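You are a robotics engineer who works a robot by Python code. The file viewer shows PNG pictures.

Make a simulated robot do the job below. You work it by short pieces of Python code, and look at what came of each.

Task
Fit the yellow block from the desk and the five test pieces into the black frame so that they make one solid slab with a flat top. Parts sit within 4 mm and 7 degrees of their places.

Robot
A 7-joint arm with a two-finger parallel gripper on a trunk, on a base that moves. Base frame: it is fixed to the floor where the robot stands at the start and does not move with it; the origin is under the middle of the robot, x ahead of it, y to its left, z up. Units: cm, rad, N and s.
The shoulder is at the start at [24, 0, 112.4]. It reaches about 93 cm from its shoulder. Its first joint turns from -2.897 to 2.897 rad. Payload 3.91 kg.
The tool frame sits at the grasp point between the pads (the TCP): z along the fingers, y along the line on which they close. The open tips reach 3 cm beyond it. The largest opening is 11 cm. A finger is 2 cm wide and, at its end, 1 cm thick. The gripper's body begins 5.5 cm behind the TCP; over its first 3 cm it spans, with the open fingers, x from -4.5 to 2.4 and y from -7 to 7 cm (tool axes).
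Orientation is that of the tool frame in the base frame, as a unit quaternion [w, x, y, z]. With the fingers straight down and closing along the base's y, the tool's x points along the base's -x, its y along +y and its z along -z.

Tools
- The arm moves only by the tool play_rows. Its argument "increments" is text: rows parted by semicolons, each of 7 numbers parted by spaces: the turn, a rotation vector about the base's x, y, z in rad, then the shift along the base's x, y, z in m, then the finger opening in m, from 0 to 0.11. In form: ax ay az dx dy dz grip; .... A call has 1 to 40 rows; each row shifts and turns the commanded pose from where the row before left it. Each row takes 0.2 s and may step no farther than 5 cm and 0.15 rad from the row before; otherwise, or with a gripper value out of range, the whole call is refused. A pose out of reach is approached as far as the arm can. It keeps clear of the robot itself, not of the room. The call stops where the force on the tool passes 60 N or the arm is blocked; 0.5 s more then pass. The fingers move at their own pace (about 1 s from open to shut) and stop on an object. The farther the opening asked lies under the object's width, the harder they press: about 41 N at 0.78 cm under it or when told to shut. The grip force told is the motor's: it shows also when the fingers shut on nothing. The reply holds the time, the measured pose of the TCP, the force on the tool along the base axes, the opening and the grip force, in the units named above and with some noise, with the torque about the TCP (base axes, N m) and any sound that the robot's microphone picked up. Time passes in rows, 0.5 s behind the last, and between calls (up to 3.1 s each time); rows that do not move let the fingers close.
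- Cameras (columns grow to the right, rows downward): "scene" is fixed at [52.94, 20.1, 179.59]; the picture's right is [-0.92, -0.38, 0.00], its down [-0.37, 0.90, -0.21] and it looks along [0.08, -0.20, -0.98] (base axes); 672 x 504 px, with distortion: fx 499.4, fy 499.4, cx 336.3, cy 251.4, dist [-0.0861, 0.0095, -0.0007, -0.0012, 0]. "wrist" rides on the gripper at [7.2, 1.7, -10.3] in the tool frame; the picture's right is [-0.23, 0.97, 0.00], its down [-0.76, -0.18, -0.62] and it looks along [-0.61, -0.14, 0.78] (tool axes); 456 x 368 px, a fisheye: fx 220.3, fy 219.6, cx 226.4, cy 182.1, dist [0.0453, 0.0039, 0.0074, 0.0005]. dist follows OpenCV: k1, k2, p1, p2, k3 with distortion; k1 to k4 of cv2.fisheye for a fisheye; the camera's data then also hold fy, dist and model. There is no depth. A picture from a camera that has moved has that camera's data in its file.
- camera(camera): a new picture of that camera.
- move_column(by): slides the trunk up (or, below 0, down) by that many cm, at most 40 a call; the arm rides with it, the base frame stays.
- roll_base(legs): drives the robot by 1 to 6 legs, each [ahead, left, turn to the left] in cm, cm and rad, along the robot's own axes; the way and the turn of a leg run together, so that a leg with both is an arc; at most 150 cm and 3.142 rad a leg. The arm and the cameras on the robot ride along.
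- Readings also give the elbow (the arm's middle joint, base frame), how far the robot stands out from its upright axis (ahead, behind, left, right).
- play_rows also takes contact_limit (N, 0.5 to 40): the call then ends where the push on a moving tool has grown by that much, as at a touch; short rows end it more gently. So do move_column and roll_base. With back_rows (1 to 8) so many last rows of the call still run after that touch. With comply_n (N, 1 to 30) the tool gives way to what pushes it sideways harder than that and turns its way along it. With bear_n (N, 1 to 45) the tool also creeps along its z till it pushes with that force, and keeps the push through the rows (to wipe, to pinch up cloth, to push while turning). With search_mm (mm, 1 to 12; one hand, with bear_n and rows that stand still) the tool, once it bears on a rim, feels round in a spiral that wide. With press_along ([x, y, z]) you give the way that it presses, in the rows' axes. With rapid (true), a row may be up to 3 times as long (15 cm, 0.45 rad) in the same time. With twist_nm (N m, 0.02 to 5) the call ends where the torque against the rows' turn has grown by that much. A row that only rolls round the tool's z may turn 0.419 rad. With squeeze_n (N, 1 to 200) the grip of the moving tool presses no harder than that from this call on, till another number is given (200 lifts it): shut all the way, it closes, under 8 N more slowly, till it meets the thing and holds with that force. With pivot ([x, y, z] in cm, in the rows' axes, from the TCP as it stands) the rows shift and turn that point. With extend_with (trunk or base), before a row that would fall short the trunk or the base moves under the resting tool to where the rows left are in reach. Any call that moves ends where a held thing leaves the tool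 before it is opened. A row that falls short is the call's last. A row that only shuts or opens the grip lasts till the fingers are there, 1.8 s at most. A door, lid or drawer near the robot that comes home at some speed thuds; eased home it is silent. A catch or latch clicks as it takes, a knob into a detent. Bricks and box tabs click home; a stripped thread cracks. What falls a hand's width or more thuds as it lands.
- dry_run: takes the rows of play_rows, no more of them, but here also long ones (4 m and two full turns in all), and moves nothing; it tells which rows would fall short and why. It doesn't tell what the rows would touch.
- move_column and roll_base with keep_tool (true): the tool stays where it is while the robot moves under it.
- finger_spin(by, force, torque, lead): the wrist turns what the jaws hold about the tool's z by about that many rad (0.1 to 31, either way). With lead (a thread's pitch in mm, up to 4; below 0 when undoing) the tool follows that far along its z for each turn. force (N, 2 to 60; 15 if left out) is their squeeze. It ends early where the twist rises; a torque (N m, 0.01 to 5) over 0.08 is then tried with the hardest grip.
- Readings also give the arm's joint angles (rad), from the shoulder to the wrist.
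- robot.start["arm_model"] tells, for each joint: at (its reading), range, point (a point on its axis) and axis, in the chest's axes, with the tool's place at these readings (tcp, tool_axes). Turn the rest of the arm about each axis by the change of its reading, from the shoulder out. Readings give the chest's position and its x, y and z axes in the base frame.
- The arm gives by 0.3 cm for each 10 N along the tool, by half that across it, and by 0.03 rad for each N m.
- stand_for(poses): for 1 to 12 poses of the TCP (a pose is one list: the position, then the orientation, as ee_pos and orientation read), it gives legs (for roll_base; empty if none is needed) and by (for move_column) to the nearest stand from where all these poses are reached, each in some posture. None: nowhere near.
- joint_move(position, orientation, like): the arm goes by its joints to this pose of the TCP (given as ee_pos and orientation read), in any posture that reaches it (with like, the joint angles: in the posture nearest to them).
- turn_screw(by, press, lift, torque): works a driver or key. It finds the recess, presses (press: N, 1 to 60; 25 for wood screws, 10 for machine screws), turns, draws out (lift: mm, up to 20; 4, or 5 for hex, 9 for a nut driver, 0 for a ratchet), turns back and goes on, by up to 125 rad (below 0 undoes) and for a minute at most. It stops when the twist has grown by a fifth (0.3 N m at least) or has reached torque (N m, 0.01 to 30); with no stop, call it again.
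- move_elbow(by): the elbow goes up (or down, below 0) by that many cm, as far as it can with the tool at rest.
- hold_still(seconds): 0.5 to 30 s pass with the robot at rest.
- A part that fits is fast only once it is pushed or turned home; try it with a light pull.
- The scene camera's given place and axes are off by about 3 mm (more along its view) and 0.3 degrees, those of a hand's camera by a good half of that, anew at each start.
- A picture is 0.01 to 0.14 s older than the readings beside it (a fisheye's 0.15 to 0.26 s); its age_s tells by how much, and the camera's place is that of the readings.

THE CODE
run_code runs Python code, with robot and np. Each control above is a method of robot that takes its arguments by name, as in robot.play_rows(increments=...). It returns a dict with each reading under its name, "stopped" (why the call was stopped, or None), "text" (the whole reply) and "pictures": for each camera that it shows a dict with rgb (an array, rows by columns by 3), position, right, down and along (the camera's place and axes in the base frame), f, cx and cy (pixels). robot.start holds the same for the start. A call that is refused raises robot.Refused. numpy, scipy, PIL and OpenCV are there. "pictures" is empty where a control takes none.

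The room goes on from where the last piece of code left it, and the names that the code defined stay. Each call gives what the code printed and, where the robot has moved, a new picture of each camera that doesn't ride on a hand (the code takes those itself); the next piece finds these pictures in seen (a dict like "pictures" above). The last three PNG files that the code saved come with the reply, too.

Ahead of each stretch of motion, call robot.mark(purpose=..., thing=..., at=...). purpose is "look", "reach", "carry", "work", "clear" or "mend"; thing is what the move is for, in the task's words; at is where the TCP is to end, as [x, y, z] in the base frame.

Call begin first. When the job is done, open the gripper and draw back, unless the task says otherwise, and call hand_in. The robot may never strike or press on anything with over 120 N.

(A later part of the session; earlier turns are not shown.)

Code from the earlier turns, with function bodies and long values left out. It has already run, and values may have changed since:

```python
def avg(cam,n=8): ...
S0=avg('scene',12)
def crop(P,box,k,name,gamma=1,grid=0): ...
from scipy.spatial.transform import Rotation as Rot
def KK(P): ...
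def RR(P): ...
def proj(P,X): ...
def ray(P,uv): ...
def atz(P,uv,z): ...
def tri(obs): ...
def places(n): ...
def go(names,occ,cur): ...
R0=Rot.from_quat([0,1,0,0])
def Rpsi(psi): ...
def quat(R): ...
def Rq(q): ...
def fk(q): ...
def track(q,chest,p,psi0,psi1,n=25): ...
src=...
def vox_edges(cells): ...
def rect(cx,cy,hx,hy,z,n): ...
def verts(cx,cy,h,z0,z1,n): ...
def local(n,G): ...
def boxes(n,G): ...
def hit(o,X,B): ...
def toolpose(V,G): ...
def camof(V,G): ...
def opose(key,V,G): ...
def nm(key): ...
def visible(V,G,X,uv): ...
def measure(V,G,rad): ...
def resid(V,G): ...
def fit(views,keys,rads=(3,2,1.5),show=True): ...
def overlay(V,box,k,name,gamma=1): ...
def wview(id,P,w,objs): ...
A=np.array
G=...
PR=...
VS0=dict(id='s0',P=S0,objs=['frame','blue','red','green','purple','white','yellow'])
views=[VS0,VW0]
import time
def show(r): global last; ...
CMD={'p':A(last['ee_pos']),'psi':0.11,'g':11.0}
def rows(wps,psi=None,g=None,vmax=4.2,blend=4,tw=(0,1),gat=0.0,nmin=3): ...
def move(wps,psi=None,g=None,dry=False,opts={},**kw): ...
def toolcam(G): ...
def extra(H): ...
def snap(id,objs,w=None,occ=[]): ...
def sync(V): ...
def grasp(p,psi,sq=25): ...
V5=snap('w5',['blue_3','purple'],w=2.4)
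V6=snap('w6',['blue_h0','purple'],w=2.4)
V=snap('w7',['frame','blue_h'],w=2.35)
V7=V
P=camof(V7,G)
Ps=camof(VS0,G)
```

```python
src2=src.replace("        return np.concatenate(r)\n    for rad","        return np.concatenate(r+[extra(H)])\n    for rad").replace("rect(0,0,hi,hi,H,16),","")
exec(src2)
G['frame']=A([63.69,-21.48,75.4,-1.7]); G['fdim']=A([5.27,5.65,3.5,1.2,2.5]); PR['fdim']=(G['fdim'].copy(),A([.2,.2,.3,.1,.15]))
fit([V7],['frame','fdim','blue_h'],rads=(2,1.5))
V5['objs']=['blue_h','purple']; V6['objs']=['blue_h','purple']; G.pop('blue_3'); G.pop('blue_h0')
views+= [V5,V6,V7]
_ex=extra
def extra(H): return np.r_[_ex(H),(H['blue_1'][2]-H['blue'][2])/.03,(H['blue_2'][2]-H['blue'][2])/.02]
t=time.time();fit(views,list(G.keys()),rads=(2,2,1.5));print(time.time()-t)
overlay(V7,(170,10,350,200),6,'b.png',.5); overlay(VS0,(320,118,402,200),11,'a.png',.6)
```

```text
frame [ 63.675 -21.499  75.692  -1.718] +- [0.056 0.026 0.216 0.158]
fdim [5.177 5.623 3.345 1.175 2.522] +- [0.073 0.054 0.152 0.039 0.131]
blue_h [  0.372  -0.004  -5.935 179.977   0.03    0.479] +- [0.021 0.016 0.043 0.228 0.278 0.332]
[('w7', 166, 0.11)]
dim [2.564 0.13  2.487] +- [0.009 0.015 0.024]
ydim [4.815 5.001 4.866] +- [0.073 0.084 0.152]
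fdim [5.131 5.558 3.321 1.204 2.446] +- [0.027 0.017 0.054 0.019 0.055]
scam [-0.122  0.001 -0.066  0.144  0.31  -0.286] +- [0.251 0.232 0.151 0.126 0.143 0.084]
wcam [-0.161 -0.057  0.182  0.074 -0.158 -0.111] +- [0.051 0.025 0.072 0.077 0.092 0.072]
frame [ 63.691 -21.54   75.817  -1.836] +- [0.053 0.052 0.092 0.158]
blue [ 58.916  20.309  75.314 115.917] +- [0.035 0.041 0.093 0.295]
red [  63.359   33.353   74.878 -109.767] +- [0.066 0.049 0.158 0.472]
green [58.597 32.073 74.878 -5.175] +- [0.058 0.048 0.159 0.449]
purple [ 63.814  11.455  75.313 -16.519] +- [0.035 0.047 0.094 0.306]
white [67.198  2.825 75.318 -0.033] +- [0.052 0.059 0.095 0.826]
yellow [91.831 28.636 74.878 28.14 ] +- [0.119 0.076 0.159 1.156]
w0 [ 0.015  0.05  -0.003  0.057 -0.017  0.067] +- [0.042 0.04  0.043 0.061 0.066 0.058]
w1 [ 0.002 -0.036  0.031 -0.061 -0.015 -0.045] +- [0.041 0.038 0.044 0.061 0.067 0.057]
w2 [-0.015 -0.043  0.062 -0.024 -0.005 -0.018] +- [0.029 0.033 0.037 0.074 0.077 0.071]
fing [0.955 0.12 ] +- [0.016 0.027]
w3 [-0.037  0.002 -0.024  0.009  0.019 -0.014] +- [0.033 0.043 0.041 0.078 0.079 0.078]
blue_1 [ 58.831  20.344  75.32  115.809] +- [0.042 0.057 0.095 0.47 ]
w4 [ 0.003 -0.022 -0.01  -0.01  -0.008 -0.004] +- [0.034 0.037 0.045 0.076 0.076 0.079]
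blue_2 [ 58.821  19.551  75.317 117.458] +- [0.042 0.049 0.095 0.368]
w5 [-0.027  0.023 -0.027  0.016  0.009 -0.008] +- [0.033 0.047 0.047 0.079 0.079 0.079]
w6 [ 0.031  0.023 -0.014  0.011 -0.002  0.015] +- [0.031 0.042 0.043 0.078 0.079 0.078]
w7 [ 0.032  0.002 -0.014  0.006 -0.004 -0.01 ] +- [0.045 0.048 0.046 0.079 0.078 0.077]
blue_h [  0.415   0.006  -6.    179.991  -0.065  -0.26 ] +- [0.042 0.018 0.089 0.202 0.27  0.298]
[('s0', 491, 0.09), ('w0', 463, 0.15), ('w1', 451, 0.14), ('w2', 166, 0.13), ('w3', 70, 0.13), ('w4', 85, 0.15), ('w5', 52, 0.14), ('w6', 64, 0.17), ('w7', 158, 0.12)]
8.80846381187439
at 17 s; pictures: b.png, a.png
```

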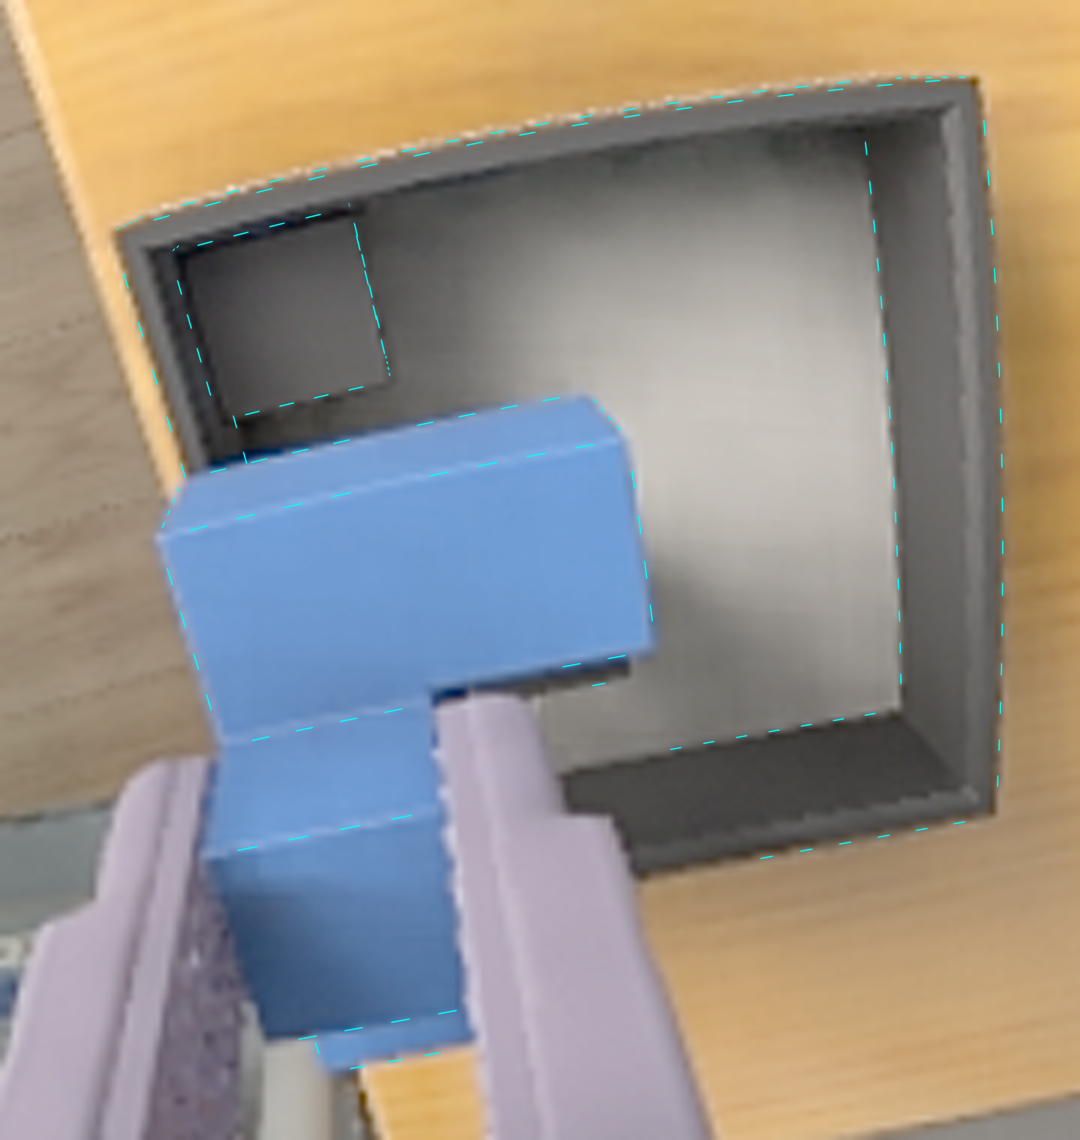

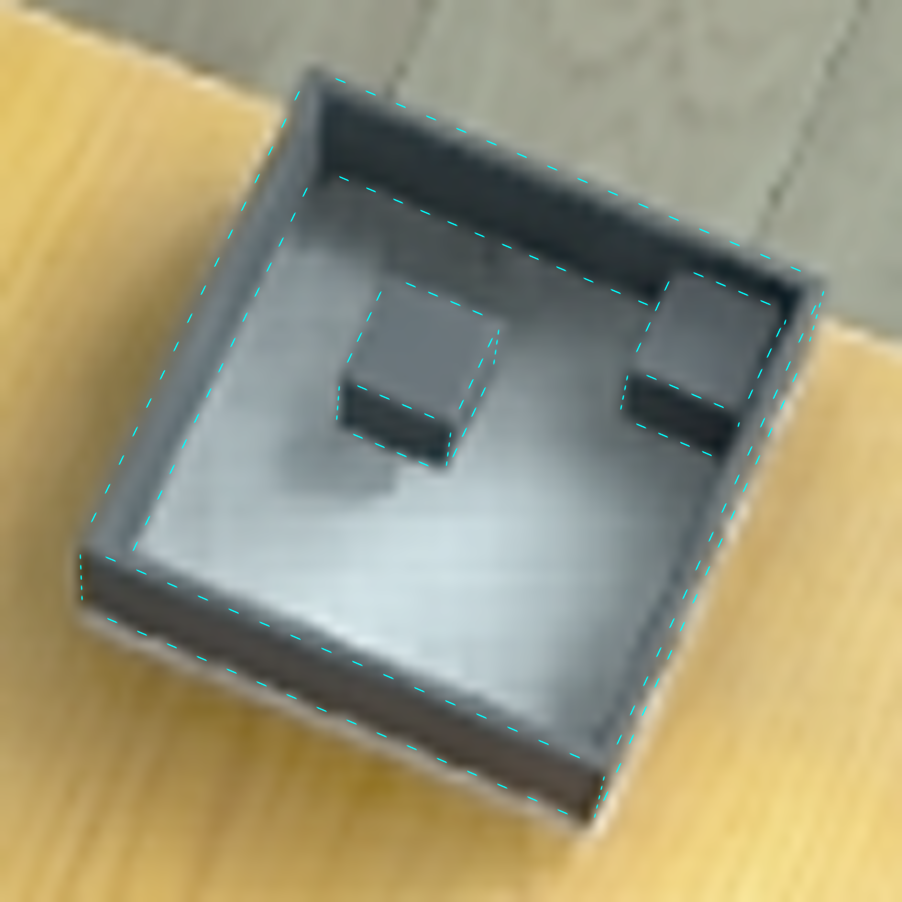

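```python
src3=src2.replace("min(1,g[j]/30)*(.3 if near.any() else 1)))","min(1,g[j]/30)*(.3 if near.any() else 1),lr))")
src3=src3.replace("            dd=uv[vis]-uv[i]","            ca=pr[a,max(0,j+2-5)]+5; cb=pr[a,min(pr.shape[1]-1,j+2+5)]+5; ww=(cb-ca)**2+1e-6; lr=(ww*2*(cb-ca)/(cb+ca)).sum()/ww.sum()\n            dd=uv[vis]-uv[i]")
src3=src3.replace("r.append(((uv-m[:,1:3])*m[:,3:5]).sum(1)*m[:,5])","r.append((((uv-m[:,1:3])*m[:,3:5]).sum(1)-G['bias'][int('p' in V)]*m[:,6])*m[:,5])").replace("dep=['dim',","dep=['bias','dim',")
exec(src3); G['bias']=A([.1,.1])
fit(views,list(G.keys()),rads=(2,2,1.5))
TGT={'blue':(.5,-1.5,0,180),'red':(-1.5,1,0,90),'green':(1.5,1.5,0,90),'yellow':(0,1,0,0),'purple':(1,-.5,1,90),'white':(-1,-1,1,0)}
def inframe(key,V=None,fr='frame'):
    t,R=opose(key,V,G); tf,Rf=opose(fr,V,G); l=Rf.inv().apply(t-tf); n=nm(key); p,g,h=G['dim']; T=TGT[n]
    e=(Rf.inv()*R*Rot.from_euler('z',-T[3],degrees=True)); yaw=e.as_euler('xyz',degrees=True)[2]
    if n in('yellow','white'): yaw=(yaw+45)%90-45
    d=l-[T[0]*p,T[1]*p,T[2]*h]
    with np.printoptions(precision=3): print(key,'off its place (frame axes)',d,'yaw %.2f'%yaw,'lean',np.degrees(e.apply([0,0,1])[:2]))
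    return d,yaw
inframe('blue_h',V7);
```

```text
dim [2.564 0.133 2.499] +- [0.009 0.015 0.024]
ydim [4.812 4.996 4.861] +- [0.074 0.084 0.153]
fdim [5.144 5.562 3.405 1.202 2.481] +- [0.027 0.018 0.06  0.019 0.058]
scam [-0.122 -0.012 -0.071  0.148  0.313 -0.268] +- [0.251 0.234 0.152 0.127 0.143 0.084]
wcam [-0.162 -0.056  0.187  0.079 -0.164 -0.113] +- [0.05  0.025 0.072 0.076 0.092 0.072]
frame [ 63.693 -21.548  75.756  -1.818] +- [0.053 0.052 0.095 0.16 ]
blue [ 58.91   20.304  75.315 115.896] +- [0.035 0.041 0.093 0.296]
red [  63.353   33.348   74.884 -109.641] +- [0.066 0.049 0.157 0.462]
green [58.577 32.065 74.884 -5.143] +- [0.058 0.048 0.157 0.449]
purple [ 63.806  11.454  75.313 -16.522] +- [0.035 0.047 0.093 0.304]
white [67.192  2.822 75.318  0.096] +- [0.052 0.059 0.095 0.823]
yellow [91.82  28.641 74.884 28.176] +- [0.12  0.076 0.158 1.16 ]
w0 [ 0.015  0.056 -0.005  0.054 -0.017  0.066] +- [0.042 0.039 0.043 0.061 0.066 0.058]
w1 [ 0.    -0.035  0.026 -0.059 -0.013 -0.047] +- [0.041 0.038 0.044 0.061 0.067 0.057]
w2 [-0.013 -0.044  0.063 -0.029 -0.008 -0.018] +- [0.029 0.033 0.037 0.074 0.077 0.071]
fing [0.954 0.119] +- [0.016 0.027]
w3 [-0.036 -0.003 -0.019  0.006  0.017 -0.014] +- [0.033 0.043 0.04  0.077 0.079 0.078]
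blue_1 [ 58.825  20.338  75.32  115.767] +- [0.043 0.056 0.095 0.489]
w4 [ 0.001 -0.021 -0.009 -0.01  -0.005 -0.003] +- [0.034 0.037 0.045 0.076 0.076 0.079]
blue_2 [ 58.813  19.544  75.317 117.474] +- [0.042 0.049 0.095 0.36 ]
w5 [-0.028  0.024 -0.027  0.017  0.009 -0.008] +- [0.033 0.046 0.047 0.079 0.079 0.079]
w6 [ 0.031  0.024 -0.016  0.012 -0.002  0.016] +- [0.031 0.042 0.043 0.078 0.079 0.078]
w7 [ 0.033 -0.001 -0.012  0.007 -0.003 -0.009] +- [0.045 0.048 0.046 0.079 0.078 0.077]
blue_h [  0.412   0.005  -6.011 179.965  -0.057  -0.208] +- [0.042 0.018 0.088 0.2   0.268 0.274]
bias [0.029 0.133] +- [0.081 0.038]
[('s0', 492, 0.09), ('w0', 464, 0.14), ('w1', 451, 0.13), ('w2', 165, 0.12), ('w3', 69, 0.12), ('w4', 83, 0.12), ('w5', 53, 0.11), ('w6', 66, 0.14), ('w7', 158, 0.13)]
blue_h off its place (frame axes) [ 0.033 -0.309  4.74 ] yaw -0.33 lean [-0.089 -0.164]
at 17 s; pictures: none, as the robot has not moved
```

```python
def adjust(key,V,want,z,fr='frame',opts={},**kw):
    d,yaw=inframe(key,V,fr); Rf=Rot.from_euler('z',G[fr][3],degrees=True)
    t,_=opose(key,V,G); p,_=toolpose(V,G); arm=t-p
    dl=Rf.apply([want[0]-d[0],want[1]-d[1],z-d[2]])-(Rot.from_euler('z',-yaw,degrees=True).apply(arm)-arm)
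    return move([CMD['p']+dl],psi=CMD['psi']-yaw,opts=opts,**kw)
def look(id,key,others,fr='frame',free=[],rads=(3,2,1.5)):
    V=snap(id,[fr,key]+others,w=last['gripper_width']+.03); views.append(V)
    fit([V],[id]+free,rads=rads); inframe(key,V,fr); return V
adjust('blue_h',V7,(-.02,.03),3.75,vmax=.6)
V8=look('w8','blue_h',[])
overlay(V8,(170,10,350,200),6,'b.png',.5)
```

```text
blue_h off its place (frame axes) [ 0.033 -0.309  4.74 ] yaw -0.33 lean [-0.089 -0.164]
stopped None
  time_s 18.5;  ee_pos [64.48, -25.24, 85.38];  orientation [-0.001, 0.014, 1.0, 0.002];  contact_force [0.2, 0.3, -0.7];  wrist_torque [0.02, -0.02, 0.01];  gripper_width 2.33;  finger_force 40.6;  joint angles [-0.232, 1.335, 1.593, 1.998, -1.351, -1.651, -1.73];  elbow [67.99, 10.52, 104.08];  chest position [23.0, 5.94, 112.33];
  rpy [ 0.23  0.12 -1.6 ] {"joints allow a turn about the tool's z of": [4.712, -1.396]}
  cmd {'p': array([ 64.56, -25.21,  85.51]), 'psi': np.float64(-1.3718501091747062), 'g': 0} err [-0.08 -0.03 -0.13]
  cam-derived tcp [ 64.35 -25.26  85.52] ee-that [ 0.13  0.02 -0.14] rpy [ 0.15  0.17 -1.62]
w8 [ 0.028 -0.064  0.005 -0.006  0.002  0.   ] +- [0.018 0.016 0.026 0.076 0.076 0.069]
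[('w8', 172, 0.16)]
blue_h off its place (frame axes) [-0.02  0.13  3.69] yaw 0.16 lean [-0.032 -0.085]
at 19 s; pictures: scene, b.png
```

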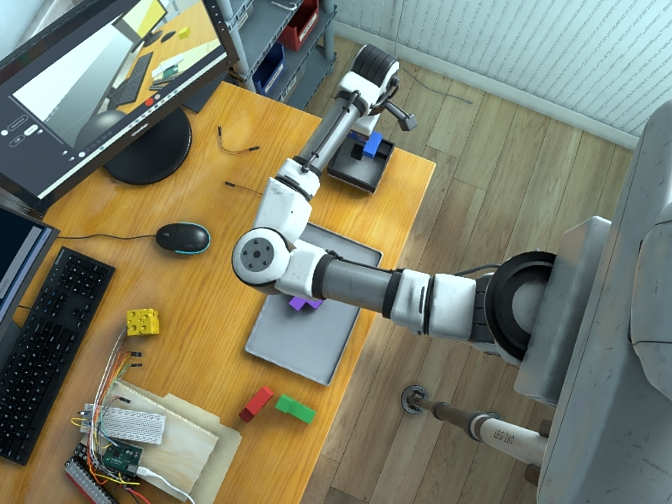

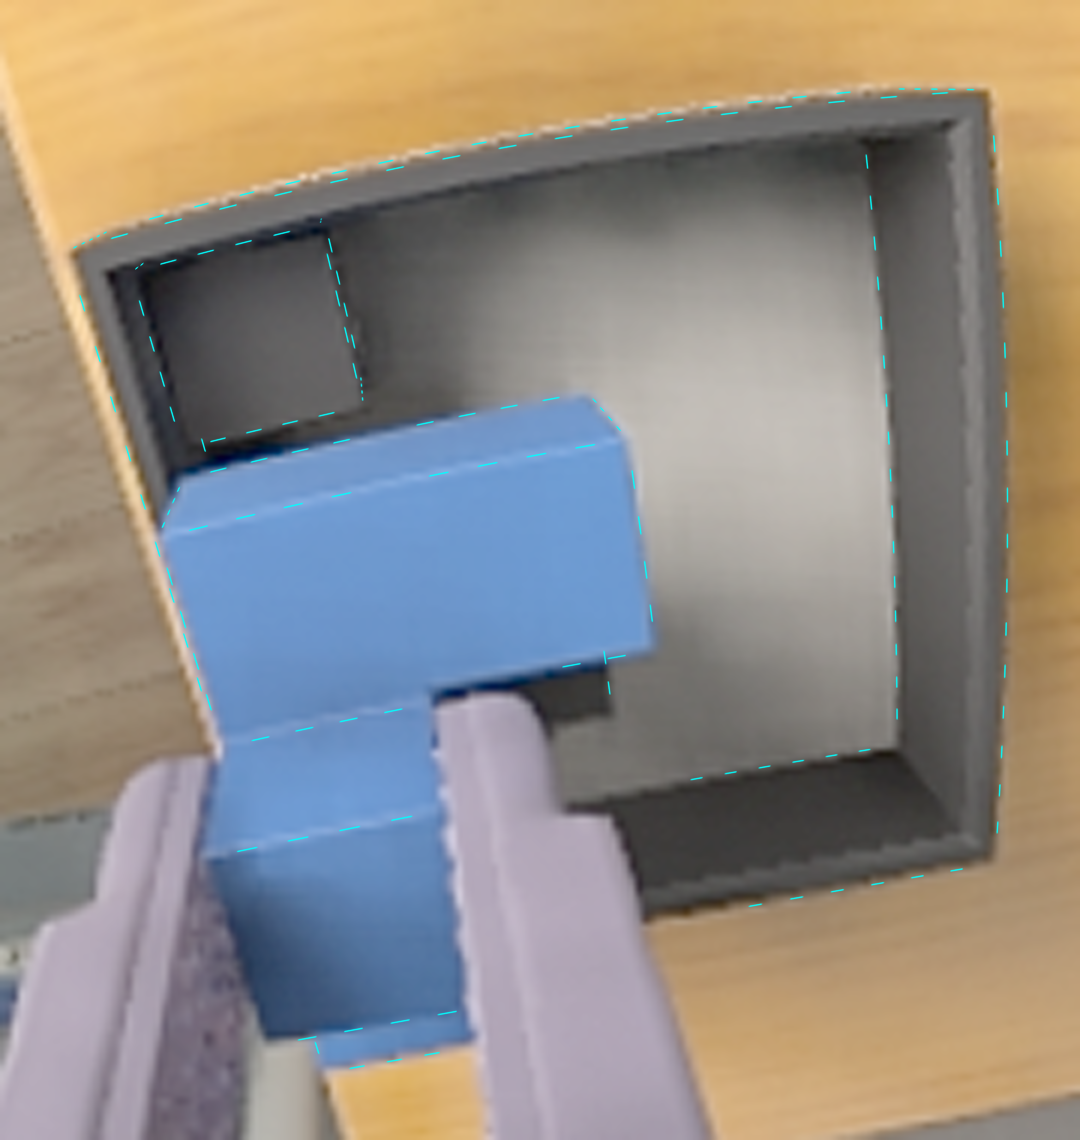

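```python
fit(views,list(G.keys()),rads=(2,1.5),show=False); print(G['frame'],G['fdim'],G['blue_h'])
def insert(key,V,want,z,fr='frame',lim=4,first=.3):
    d,yaw=inframe(key,V,fr); Rf=Rot.from_euler('z',G[fr][3],degrees=True)
    t,_=opose(key,V,G); p,_=toolpose(V,G); arm=t-p
    dl=Rf.apply([want[0]-d[0],want[1]-d[1],0])-(Rot.from_euler('z',-yaw,degrees=True).apply(arm)-arm)
    dz=z-d[2]+first; n=int(np.ceil(-dz/.35))
    R=['0 0 %.6f %.6f %.6f %.6f 0'%(np.radians(-yaw)/2,dl[0]/200,dl[1]/200,-first/200)]*2+['0 0 0 0 0 %.6f 0'%(dz/n/100)]*n
    r=robot.play_rows(increments='; '.join(R),contact_limit=lim); show(r)
    CMD['p']=CMD['p']+dl+[0,0,z-d[2]]; CMD['psi']-=yaw
    if r['stopped']: print(r['text']); CMD['p']=A(r['ee_pos'])
    print(CMD)
insert('blue_h',V8,(-.02,.04),.55)
V9=look('w9','blue_h',[])
overlay(V9,(150,20,370,220),5,'b.png',.5)
```

```text
[ 63.67 -21.51  75.78  -1.84] [5.13 5.56 3.39 1.21 2.46] [  0.42   0.    -6.02 179.99  -0.04  -0.16]
blue_h off its place (frame axes) [-0.008  0.131  3.655] yaw 0.21 lean [ 0.023 -0.105]
stopped None
  time_s 21.1;  ee_pos [64.43, -25.22, 82.46];  orientation [-0.002, 0.014, 1.0, 0.0];  contact_force [2.6, -0.3, 0.6];  wrist_torque [0.04, -0.11, -0.01];  gripper_width 2.33;  finger_force 40.5;  joint angles [-0.234, 1.306, 1.653, 1.979, -1.297, -1.602, -1.719];  elbow [67.48, 10.51, 102.83];  chest position [23.01, 5.95, 112.33];
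  rpy [-0.    0.23 -1.6 ] {"joints allow a turn about the tool's z of": [4.712, -1.396]}
{'p': array([ 64.54, -25.3 ,  82.41]), 'psi': np.float64(-1.5841594178533462), 'g': 0}
  cam-derived tcp [ 64.38 -25.53  82.43] ee-that [0.05 0.31 0.03] rpy [-0.04  0.22 -1.53]
w9 [ 0.031 -0.022 -0.034 -0.006  0.029 -0.037] +- [0.013 0.013 0.02  0.075 0.075 0.066]
[('w9', 167, 0.19)]
blue_h off its place (frame axes) [-0.002 -0.005  0.613] yaw 0.27 lean [0.086 0.09 ]
at 21 s; pictures: scene, b.png
```

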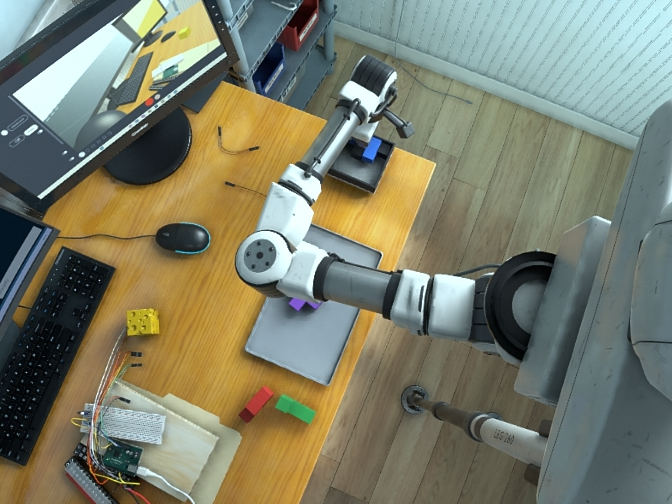

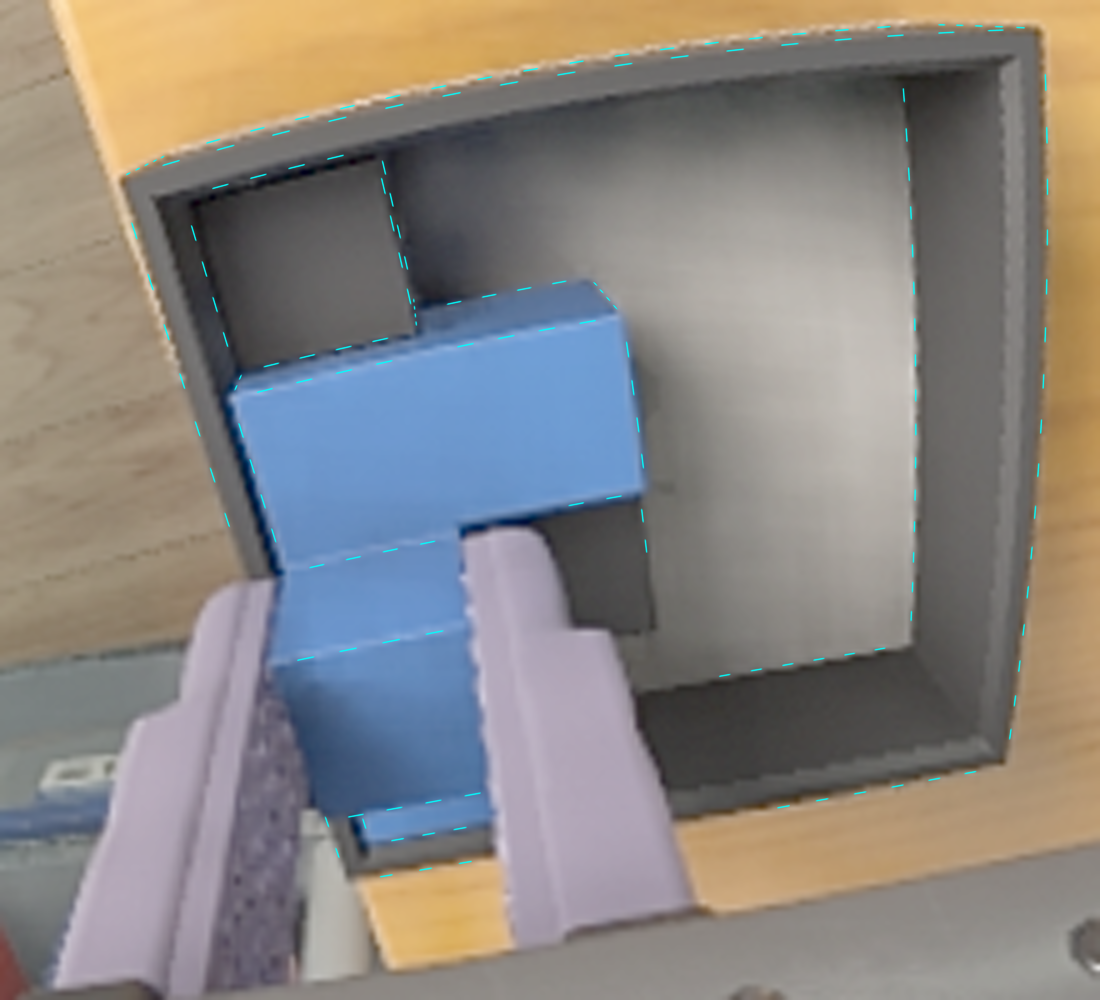

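```python
def release(w,thing):
    robot.mark(purpose='clear',thing=thing,at=[float(x) for x in CMD['p']+[0,0,5]])
    r=robot.play_rows(increments='0 0 0 0 0 0 %.4f'%(w/100)); show(r); CMD['g']=w
release(4.0,'blue test piece')
def place0(n,fr='frame'):
    p,g,h=G['dim']; T=TGT[n]; f=G[fr]
    return np.r_[f[:3]+Rot.from_euler('z',f[3],degrees=True).apply([T[0]*p,T[1]*p,T[2]*h]),f[3]+T[3]]
G['blue_p']=place0('blue'); V=snap('w10',['frame','blue_p']); views.append(V)
fit([V],['w10','blue_p']); inframe('blue_p')
overlay(V,(150,20,370,220),5,'b.png',.5)
```

```text
stopped None
  time_s 21.8;  ee_pos [64.39, -25.23, 82.44];  orientation [-0.002, 0.014, 1.0, 0.0];  contact_force [0.1, -0.1, 0.1];  wrist_torque [0.01, -0.03, -0.01];  gripper_width 4.02;  finger_force 0.0;  joint angles [-0.234, 1.304, 1.655, 1.979, -1.297, -1.6, -1.719];  elbow [67.48, 10.51, 102.83];  chest position [22.99, 5.95, 112.33];
  rpy [-0.    0.23 -1.6 ] {'mean force': [1.21, 0.02, 0.11], "joints allow a turn about the tool's z of": [4.712, -1.396]}
  cam-derived tcp [ 64.34 -25.54  82.41] ee-that [0.05 0.31 0.03] rpy [-0.04  0.23 -1.55]
w10 [ 0.025 -0.038 -0.142 -0.025  0.003 -0.028] +- [0.012 0.012 0.019 0.074 0.074 0.065]
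blue_p [ 64.927 -25.44   75.648 178.005] +- [0.024 0.016 0.063 0.321]
[('w10', 203, 0.16)]
blue_p off its place (frame axes) [ 0.099 -0.033 -0.136] yaw -0.15 lean [0. 0.]
at 22 s; pictures: scene, b.png
```

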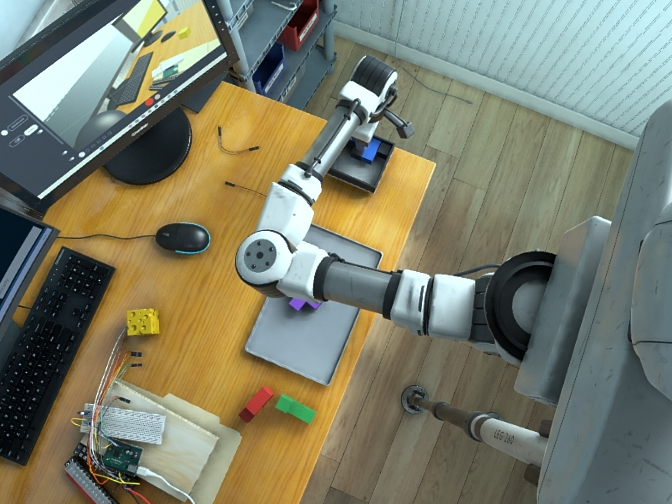

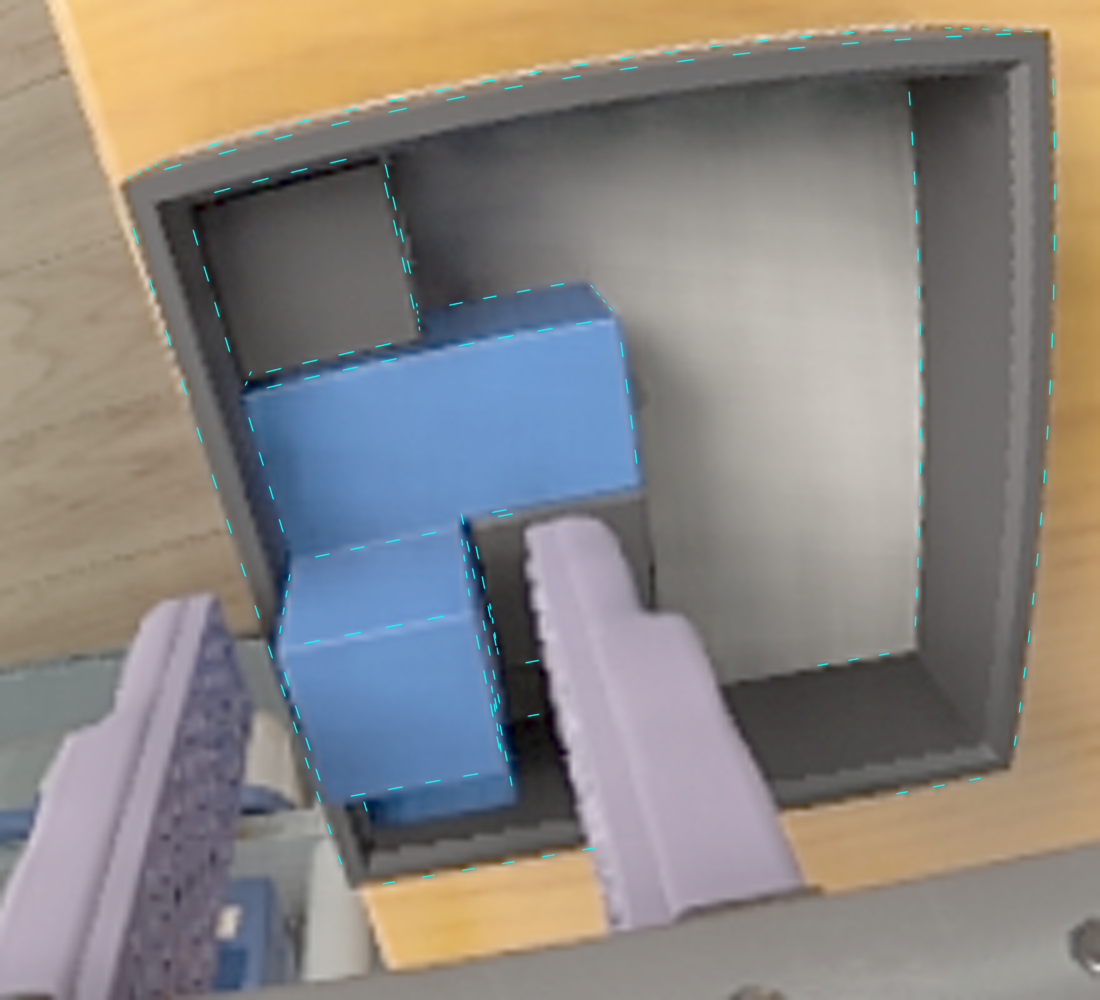

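```python
CMD['p']=CMD['p']+[-.13,-.04,-.03]; CMD['psi']-=.15
PR['w9']=(np.zeros(6),A([.12]*3+[.2]*3))
def reach(n,thing,p,psi,g,zt=88.5):
    robot.mark(purpose='reach',thing=thing,at=list(map(float,p)))
    a=CMD['p'].copy(); a[2]=zt; L=np.linalg.norm(A(p[:2])-a[:2])+2*zt-p[2]-CMD['p'][2]
    kw=dict(psi=psi,g=g,tw=(3.5/L,1-5/L),gat=5/L,blend=3.5); w=[a,[p[0],p[1],zt],p]
    txt,_=rows(w,**kw); d=robot.dry_run(increments=txt)['text']; print(d)
    if 'every row' in d: move(w,**kw); return True
reach('red','red test piece',[63.35,33.35,81.3],-19.6,7.2)
V=snap('w11',['red','green']); views.append(V)
fit([V],['w11'],rads=(4,3,2)); overlay(V,(130,40,340,220),5,'b.png',.8)
S1=avg('scene',8); 
d=np.abs(S1['rgb'].astype(int)-S0['rgb']).astype(np.uint8); crop(np.hstack([S1['rgb'][110:210,310:410],np.clip(d[110:210,310:410].astype(int)*3,0,255).astype(np.uint8)]),(0,0,200,100),6,'a.png');
```

```text
every row is in reach
stopped None
  time_s 26.3;  ee_pos [63.33, 33.56, 81.36];  orientation [-0.003, 0.17, 0.985, -0.001];  contact_force [0.6, -0.6, -0.1];  wrist_torque [0.01, -0.01, -0.02];  gripper_width 7.25;  finger_force 0.0;  joint angles [-1.798, 1.41, 1.773, 2.086, -1.332, -1.482, 0.03];  elbow [28.42, 41.11, 106.06];  chest position [22.99, 5.95, 112.34];
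  rpy [ -0.17   0.32 -19.58] {"joints allow a turn about the tool's z of": [2.967, -3.142]}
  cmd {'p': array([63.35, 33.35, 81.3 ]), 'psi': -19.6, 'g': 7.2} err [-0.02  0.21  0.06]
  cam-derived tcp [63.15 33.51 81.34] ee-that [0.18 0.05 0.02] rpy [ -0.08   0.31 -19.55]
w11 [ 0.05   0.003 -0.066 -0.015  0.011  0.022] +- [0.011 0.013 0.024 0.076 0.073 0.062]
[('w11', 129, 0.22)]
at 26 s; pictures: scene, b.png, a.png
```

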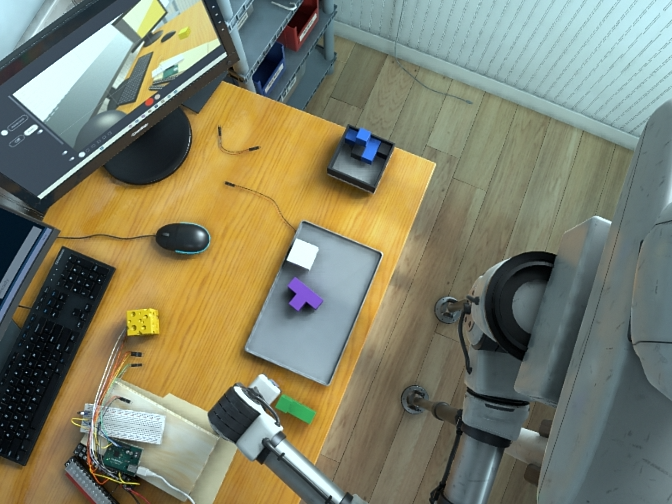

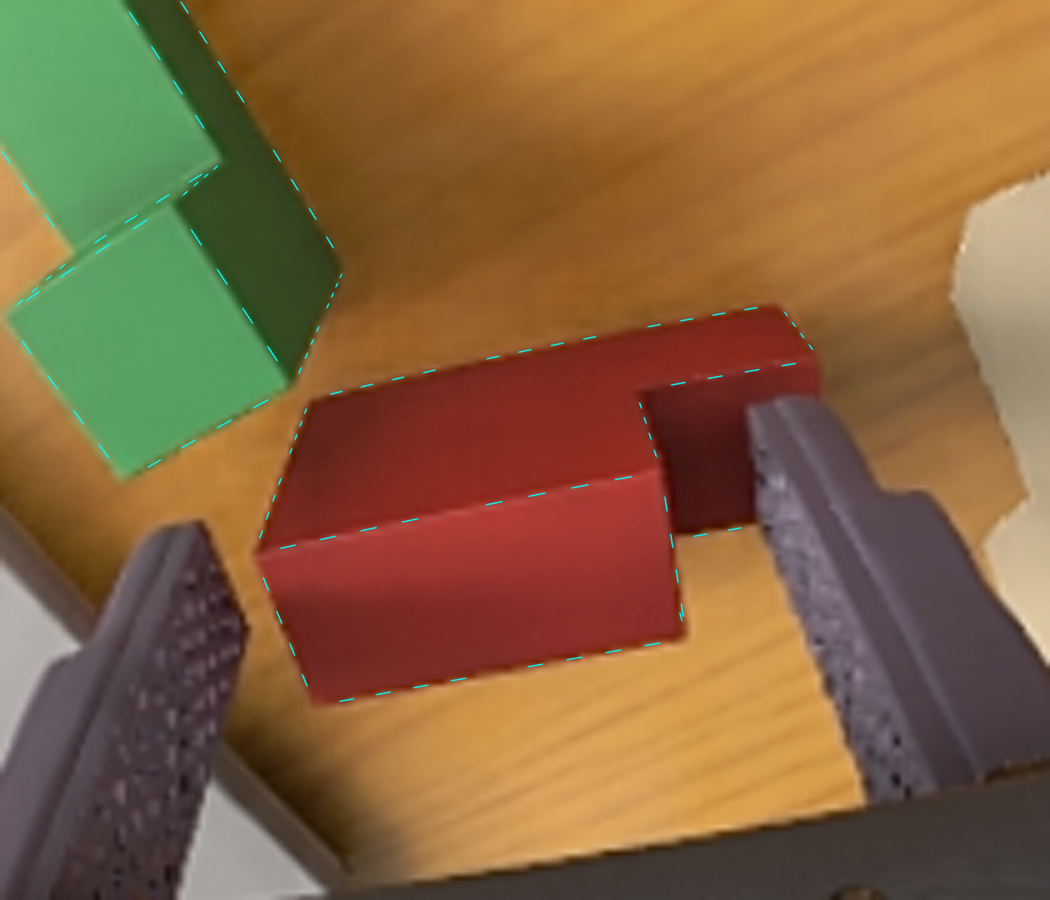

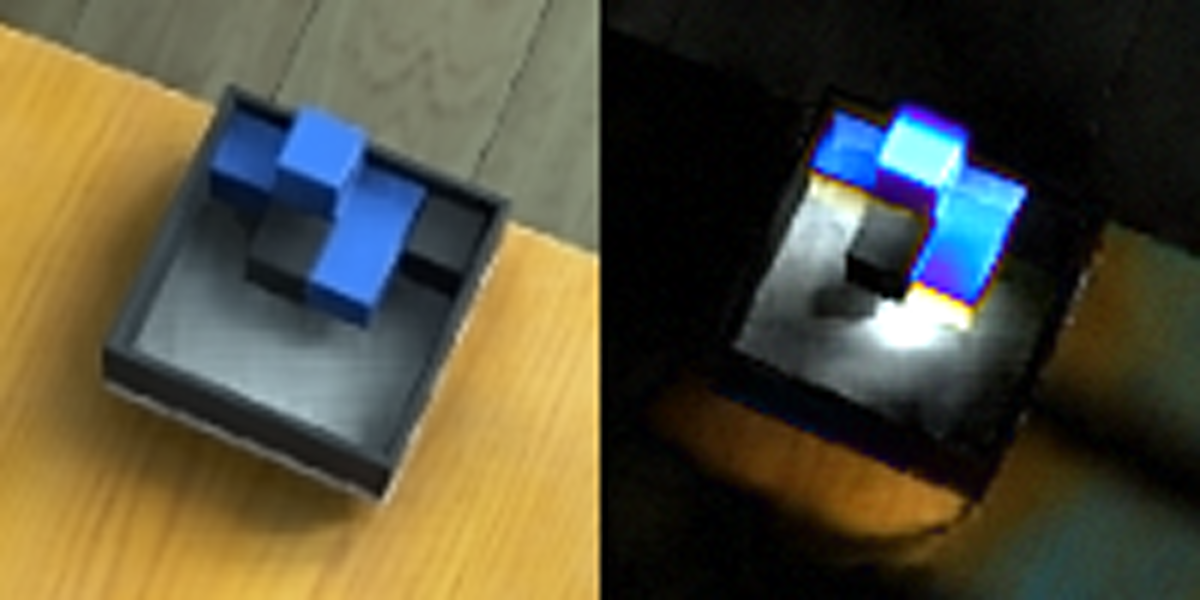

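```python
VS1=dict(id='s1',P=S1,objs=['frame','blue_p']); views.append(VS1)
def extra(H):
    e=[(H[k][2]-H['frame'][2]-TGT[nm(k)][2]*H['dim'][2])/.02 for k in H if k.endswith('_p')]
    return np.r_[_ex(H),(H['blue_1'][2]-H['blue'][2])/.03,(H['blue_2'][2]-H['blue'][2])/.02,e]
def refit():
    fit(views,list(G.keys()),rads=(2,1.5),show=False)
    with np.printoptions(precision=3):
        for k in G:
            if not(k[0]=='w' and k[1].isdigit()): print(k,G[k])
refit()
def close(n,id,others=[]):
    r=robot.play_rows(increments='0 0 0 0 0 0 0; 0 0 0 0 0 0 0'); show(r); CMD['g']=0
    V=snap(id,[n+'_h']+others,w=r['gripper_width']+.03); p,R=toolpose(V,G); Rh=R*R0.inv()
    l=Rh.inv().apply(G[n][:3]-p); yaw=round((G[n][3]-CMD['psi'])/90)*90
    G[n+'_h']=np.r_[l[0],0,l[2],yaw,0,0]; PR[n+'_h']=(G[n+'_h'].copy(),A([.08,.03,.08,.3,.3,.5])); print('expected',l,yaw)
    fit([V],[n+'_h'],rads=(3,2,1.5)); return V
def carry(n,thing,psi,zrel,want=(0,0),zt=89):
    t=place0(n)[:3]+[want[0],want[1],zrel]-Rot.from_euler('z',psi,degrees=True).apply(G[n+'_h'][:3])
    robot.mark(purpose='carry',thing=thing,at=[float(t[0]),float(t[1]),82.3])
    a=CMD['p'].copy(); a[2]=zt; L=np.linalg.norm(t[:2]-a[:2])+2*zt-t[2]-CMD['p'][2]
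    kw=dict(psi=psi,tw=(5/L,1-3/L),vmax=3.6,blend=2.5); w=[a,[t[0],t[1],zt],t]
    txt,_=rows(w,**kw); d=robot.dry_run(increments=txt)['text']; print(txt.count(';')+1,d)
    if 'every row' in d: return move(w,**kw)
V=close('red','w12',['green'])
assert 4.6<last['gripper_width']<5.2
r=carry('red','red test piece',-181.8,4.1,want=(.03,0))
V13=look('w13','red_h',['blue_p'],free=['red_h'],rads=(4,3,2,1.5))
overlay(V13,(110,0,370,220),5,'b.png',.5)
```

```text
dim [2.569 0.144 2.511]
ydim [4.799 5.006 4.867]
fdim [5.141 5.555 3.417 1.238 2.43 ]
scam [-0.098 -0.029 -0.169  0.158  0.336 -0.247]
wcam [-0.201 -0.063  0.205  0.073 -0.067 -0.121]
frame [ 63.662 -21.5    75.783  -1.807]
blue [ 58.896  20.304  75.284 115.878]
red [  63.3     33.336   74.928 -109.702]
green [58.552 32.041 74.925 -5.405]
purple [ 63.799  11.464  75.281 -16.487]
white [67.174  2.839 75.288  0.055]
yellow [91.738 28.652 74.928 28.374]
fing [0.951 0.11 ]
blue_1 [ 58.818  20.326  75.288 115.768]
blue_2 [ 58.807  19.542  75.287 117.488]
blue_h [  0.425  -0.003  -6.048 180.015  -0.012  -0.16 ]
bias [0.012 0.112]
blue_p [ 64.894 -25.426  75.775 178.185]
stopped None
  time_s 27.5;  ee_pos [63.34, 33.54, 81.35];  orientation [-0.003, 0.17, 0.985, -0.001];  contact_force [-0.3, 1.2, -0.2];  wrist_torque [0.01, -0.02, 0.0];  gripper_width 4.91;  finger_force 41.2;  joint angles [-1.798, 1.41, 1.773, 2.086, -1.332, -1.482, 0.03];  elbow [28.42, 41.11, 106.06];  chest position [23.0, 5.95, 112.34];
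  rpy [ -0.17   0.32 -19.58] {'mean force': [0.24, 0.01, 0.01], "joints allow a turn about the tool's z of": [2.967, -3.142]}
  cam-derived tcp [63.16 33.5  81.33] ee-that [0.18 0.04 0.02] rpy [ -0.07   0.3  -19.56]
expected [ 0.14 -0.15 -6.41] -90
red_h [  0.105  -0.002  -6.383 -90.079   0.03   -0.429] +- [0.022 0.018 0.048 0.231 0.279 0.283]
[('w12', 111, 0.42)]
26 every row is in reach
stopped None
  time_s 33.2;  ee_pos [60.12, -18.76, 86.25];  orientation [0.0, 1.0, -0.017, 0.002];  contact_force [-0.5, 0.4, -0.7];  wrist_torque [-0.01, 0.01, -0.01];  gripper_width 4.91;  finger_force 40.5;  joint angles [-0.394, 1.477, 1.698, 2.264, -1.412, -1.536, 1.299];  elbow [67.55, 16.84, 108.94];  chest position [22.99, 6.0, 112.52];
  rpy [ -0.     0.23 178.05] {"joints allow a turn about the tool's z of": [1.571, -4.363]}
  cmd {'p': array([ 60.03, -18.82,  86.27]), 'psi': -181.8, 'g': 0} err [ 0.09  0.06 -0.02]
  cam-derived tcp [ 59.91 -18.89  86.27] ee-that [ 0.21  0.13 -0.02] rpy [  0.08   0.35 178.14]
w13 [-0.037 -0.027 -0.009 -0.006  0.042  0.016] +- [0.016 0.015 0.026 0.075 0.075 0.07 ]
red_h [  0.107  -0.008  -6.401 -90.055   0.034  -0.018] +- [0.024 0.018 0.047 0.219 0.274 0.288]
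[('w13', 207, 0.16)]
red_h off its place (frame axes) [ 0.016 -0.042  4.069] yaw -0.09 lean [-0.286  0.122]
at 33 s; pictures: scene, b.png
```

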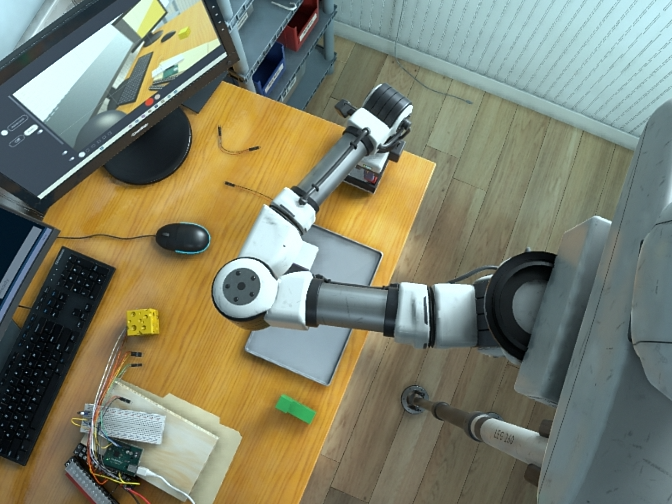

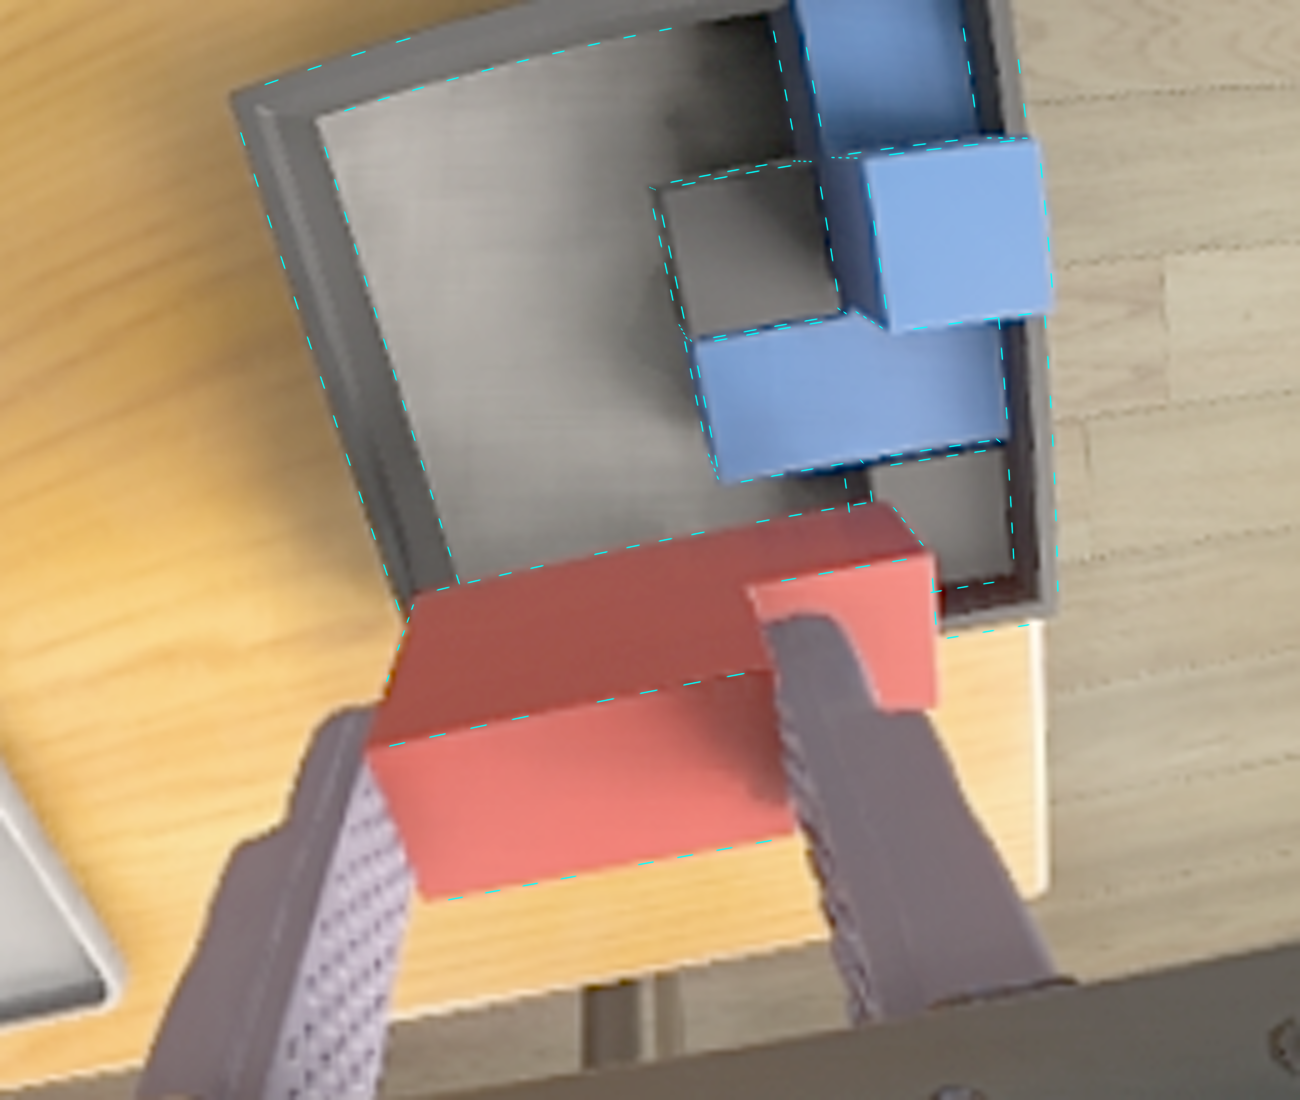

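```python
PR['dim']=(A([2.58,.14,2.5]),A([.01,.05,.1]))
refit()
insert('red_h',V13,(.03,-.01),.18)
V14=look('w14','red_h',['blue_p'])
overlay(V14,(110,0,370,220),5,'b.png',.5)
```

```text
dim [2.57  0.149 2.512]
ydim [4.804 4.998 4.859]
fdim [5.134 5.569 3.381 1.221 2.442]
scam [-0.087  0.012 -0.186  0.139  0.335 -0.23 ]
wcam [-0.203 -0.064  0.221  0.06  -0.092 -0.128]
frame [ 63.693 -21.492  75.772  -1.797]
blue [ 58.906  20.311  75.275 115.889]
red [  63.309   33.34    74.915 -109.716]
green [58.565 32.046 74.912 -5.415]
purple [ 63.81   11.473  75.272 -16.455]
white [67.183  2.853 75.278  0.043]
yellow [91.745 28.666 74.915 28.255]
fing [0.95  0.105]
blue_1 [ 58.822  20.324  75.279 115.7  ]
blue_2 [ 58.82   19.543  75.277 117.488]
blue_h [  0.433  -0.002  -6.059 180.006  -0.005  -0.219]
bias [0.035 0.094]
blue_p [ 64.904 -25.421  75.764 178.182]
red_h [  0.112  -0.007  -6.409 -90.055   0.028  -0.054]
red_h off its place (frame axes) [ 0.005 -0.044  4.077] yaw -0.11 lean [-0.266  0.116]
stopped None
  time_s 36.3;  ee_pos [60.1, -18.71, 82.3];  orientation [0.0, 1.0, -0.016, 0.003];  contact_force [1.9, 0.3, -1.4];  wrist_torque [0.0, 0.02, 0.03];  gripper_width 4.91;  finger_force 40.9;  joint angles [-0.393, 1.426, 1.787, 2.238, -1.316, -1.494, 1.304];  elbow [67.27, 16.5, 106.53];  chest position [23.0, 6.0, 112.52];
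  rpy [ -0.01   0.34 178.17] {"joints allow a turn about the tool's z of": [1.745, -4.538]}
{'p': array([ 60.05, -18.78,  82.37]), 'psi': np.float64(-181.6903250984726), 'g': 0}
  cam-derived tcp [ 60.03 -18.85  82.45] ee-that [ 0.07  0.14 -0.15] rpy [  0.04   0.38 178.26]
w14 [-0.107 -0.034  0.    -0.022  0.057  0.   ] +- [0.012 0.011 0.019 0.076 0.075 0.068]
[('w14', 183, 0.18)]
red_h off its place (frame axes) [-0.036 -0.012  0.195] yaw 0.01 lean [-0.269  0.092]
at 36 s; pictures: scene, b.png
```

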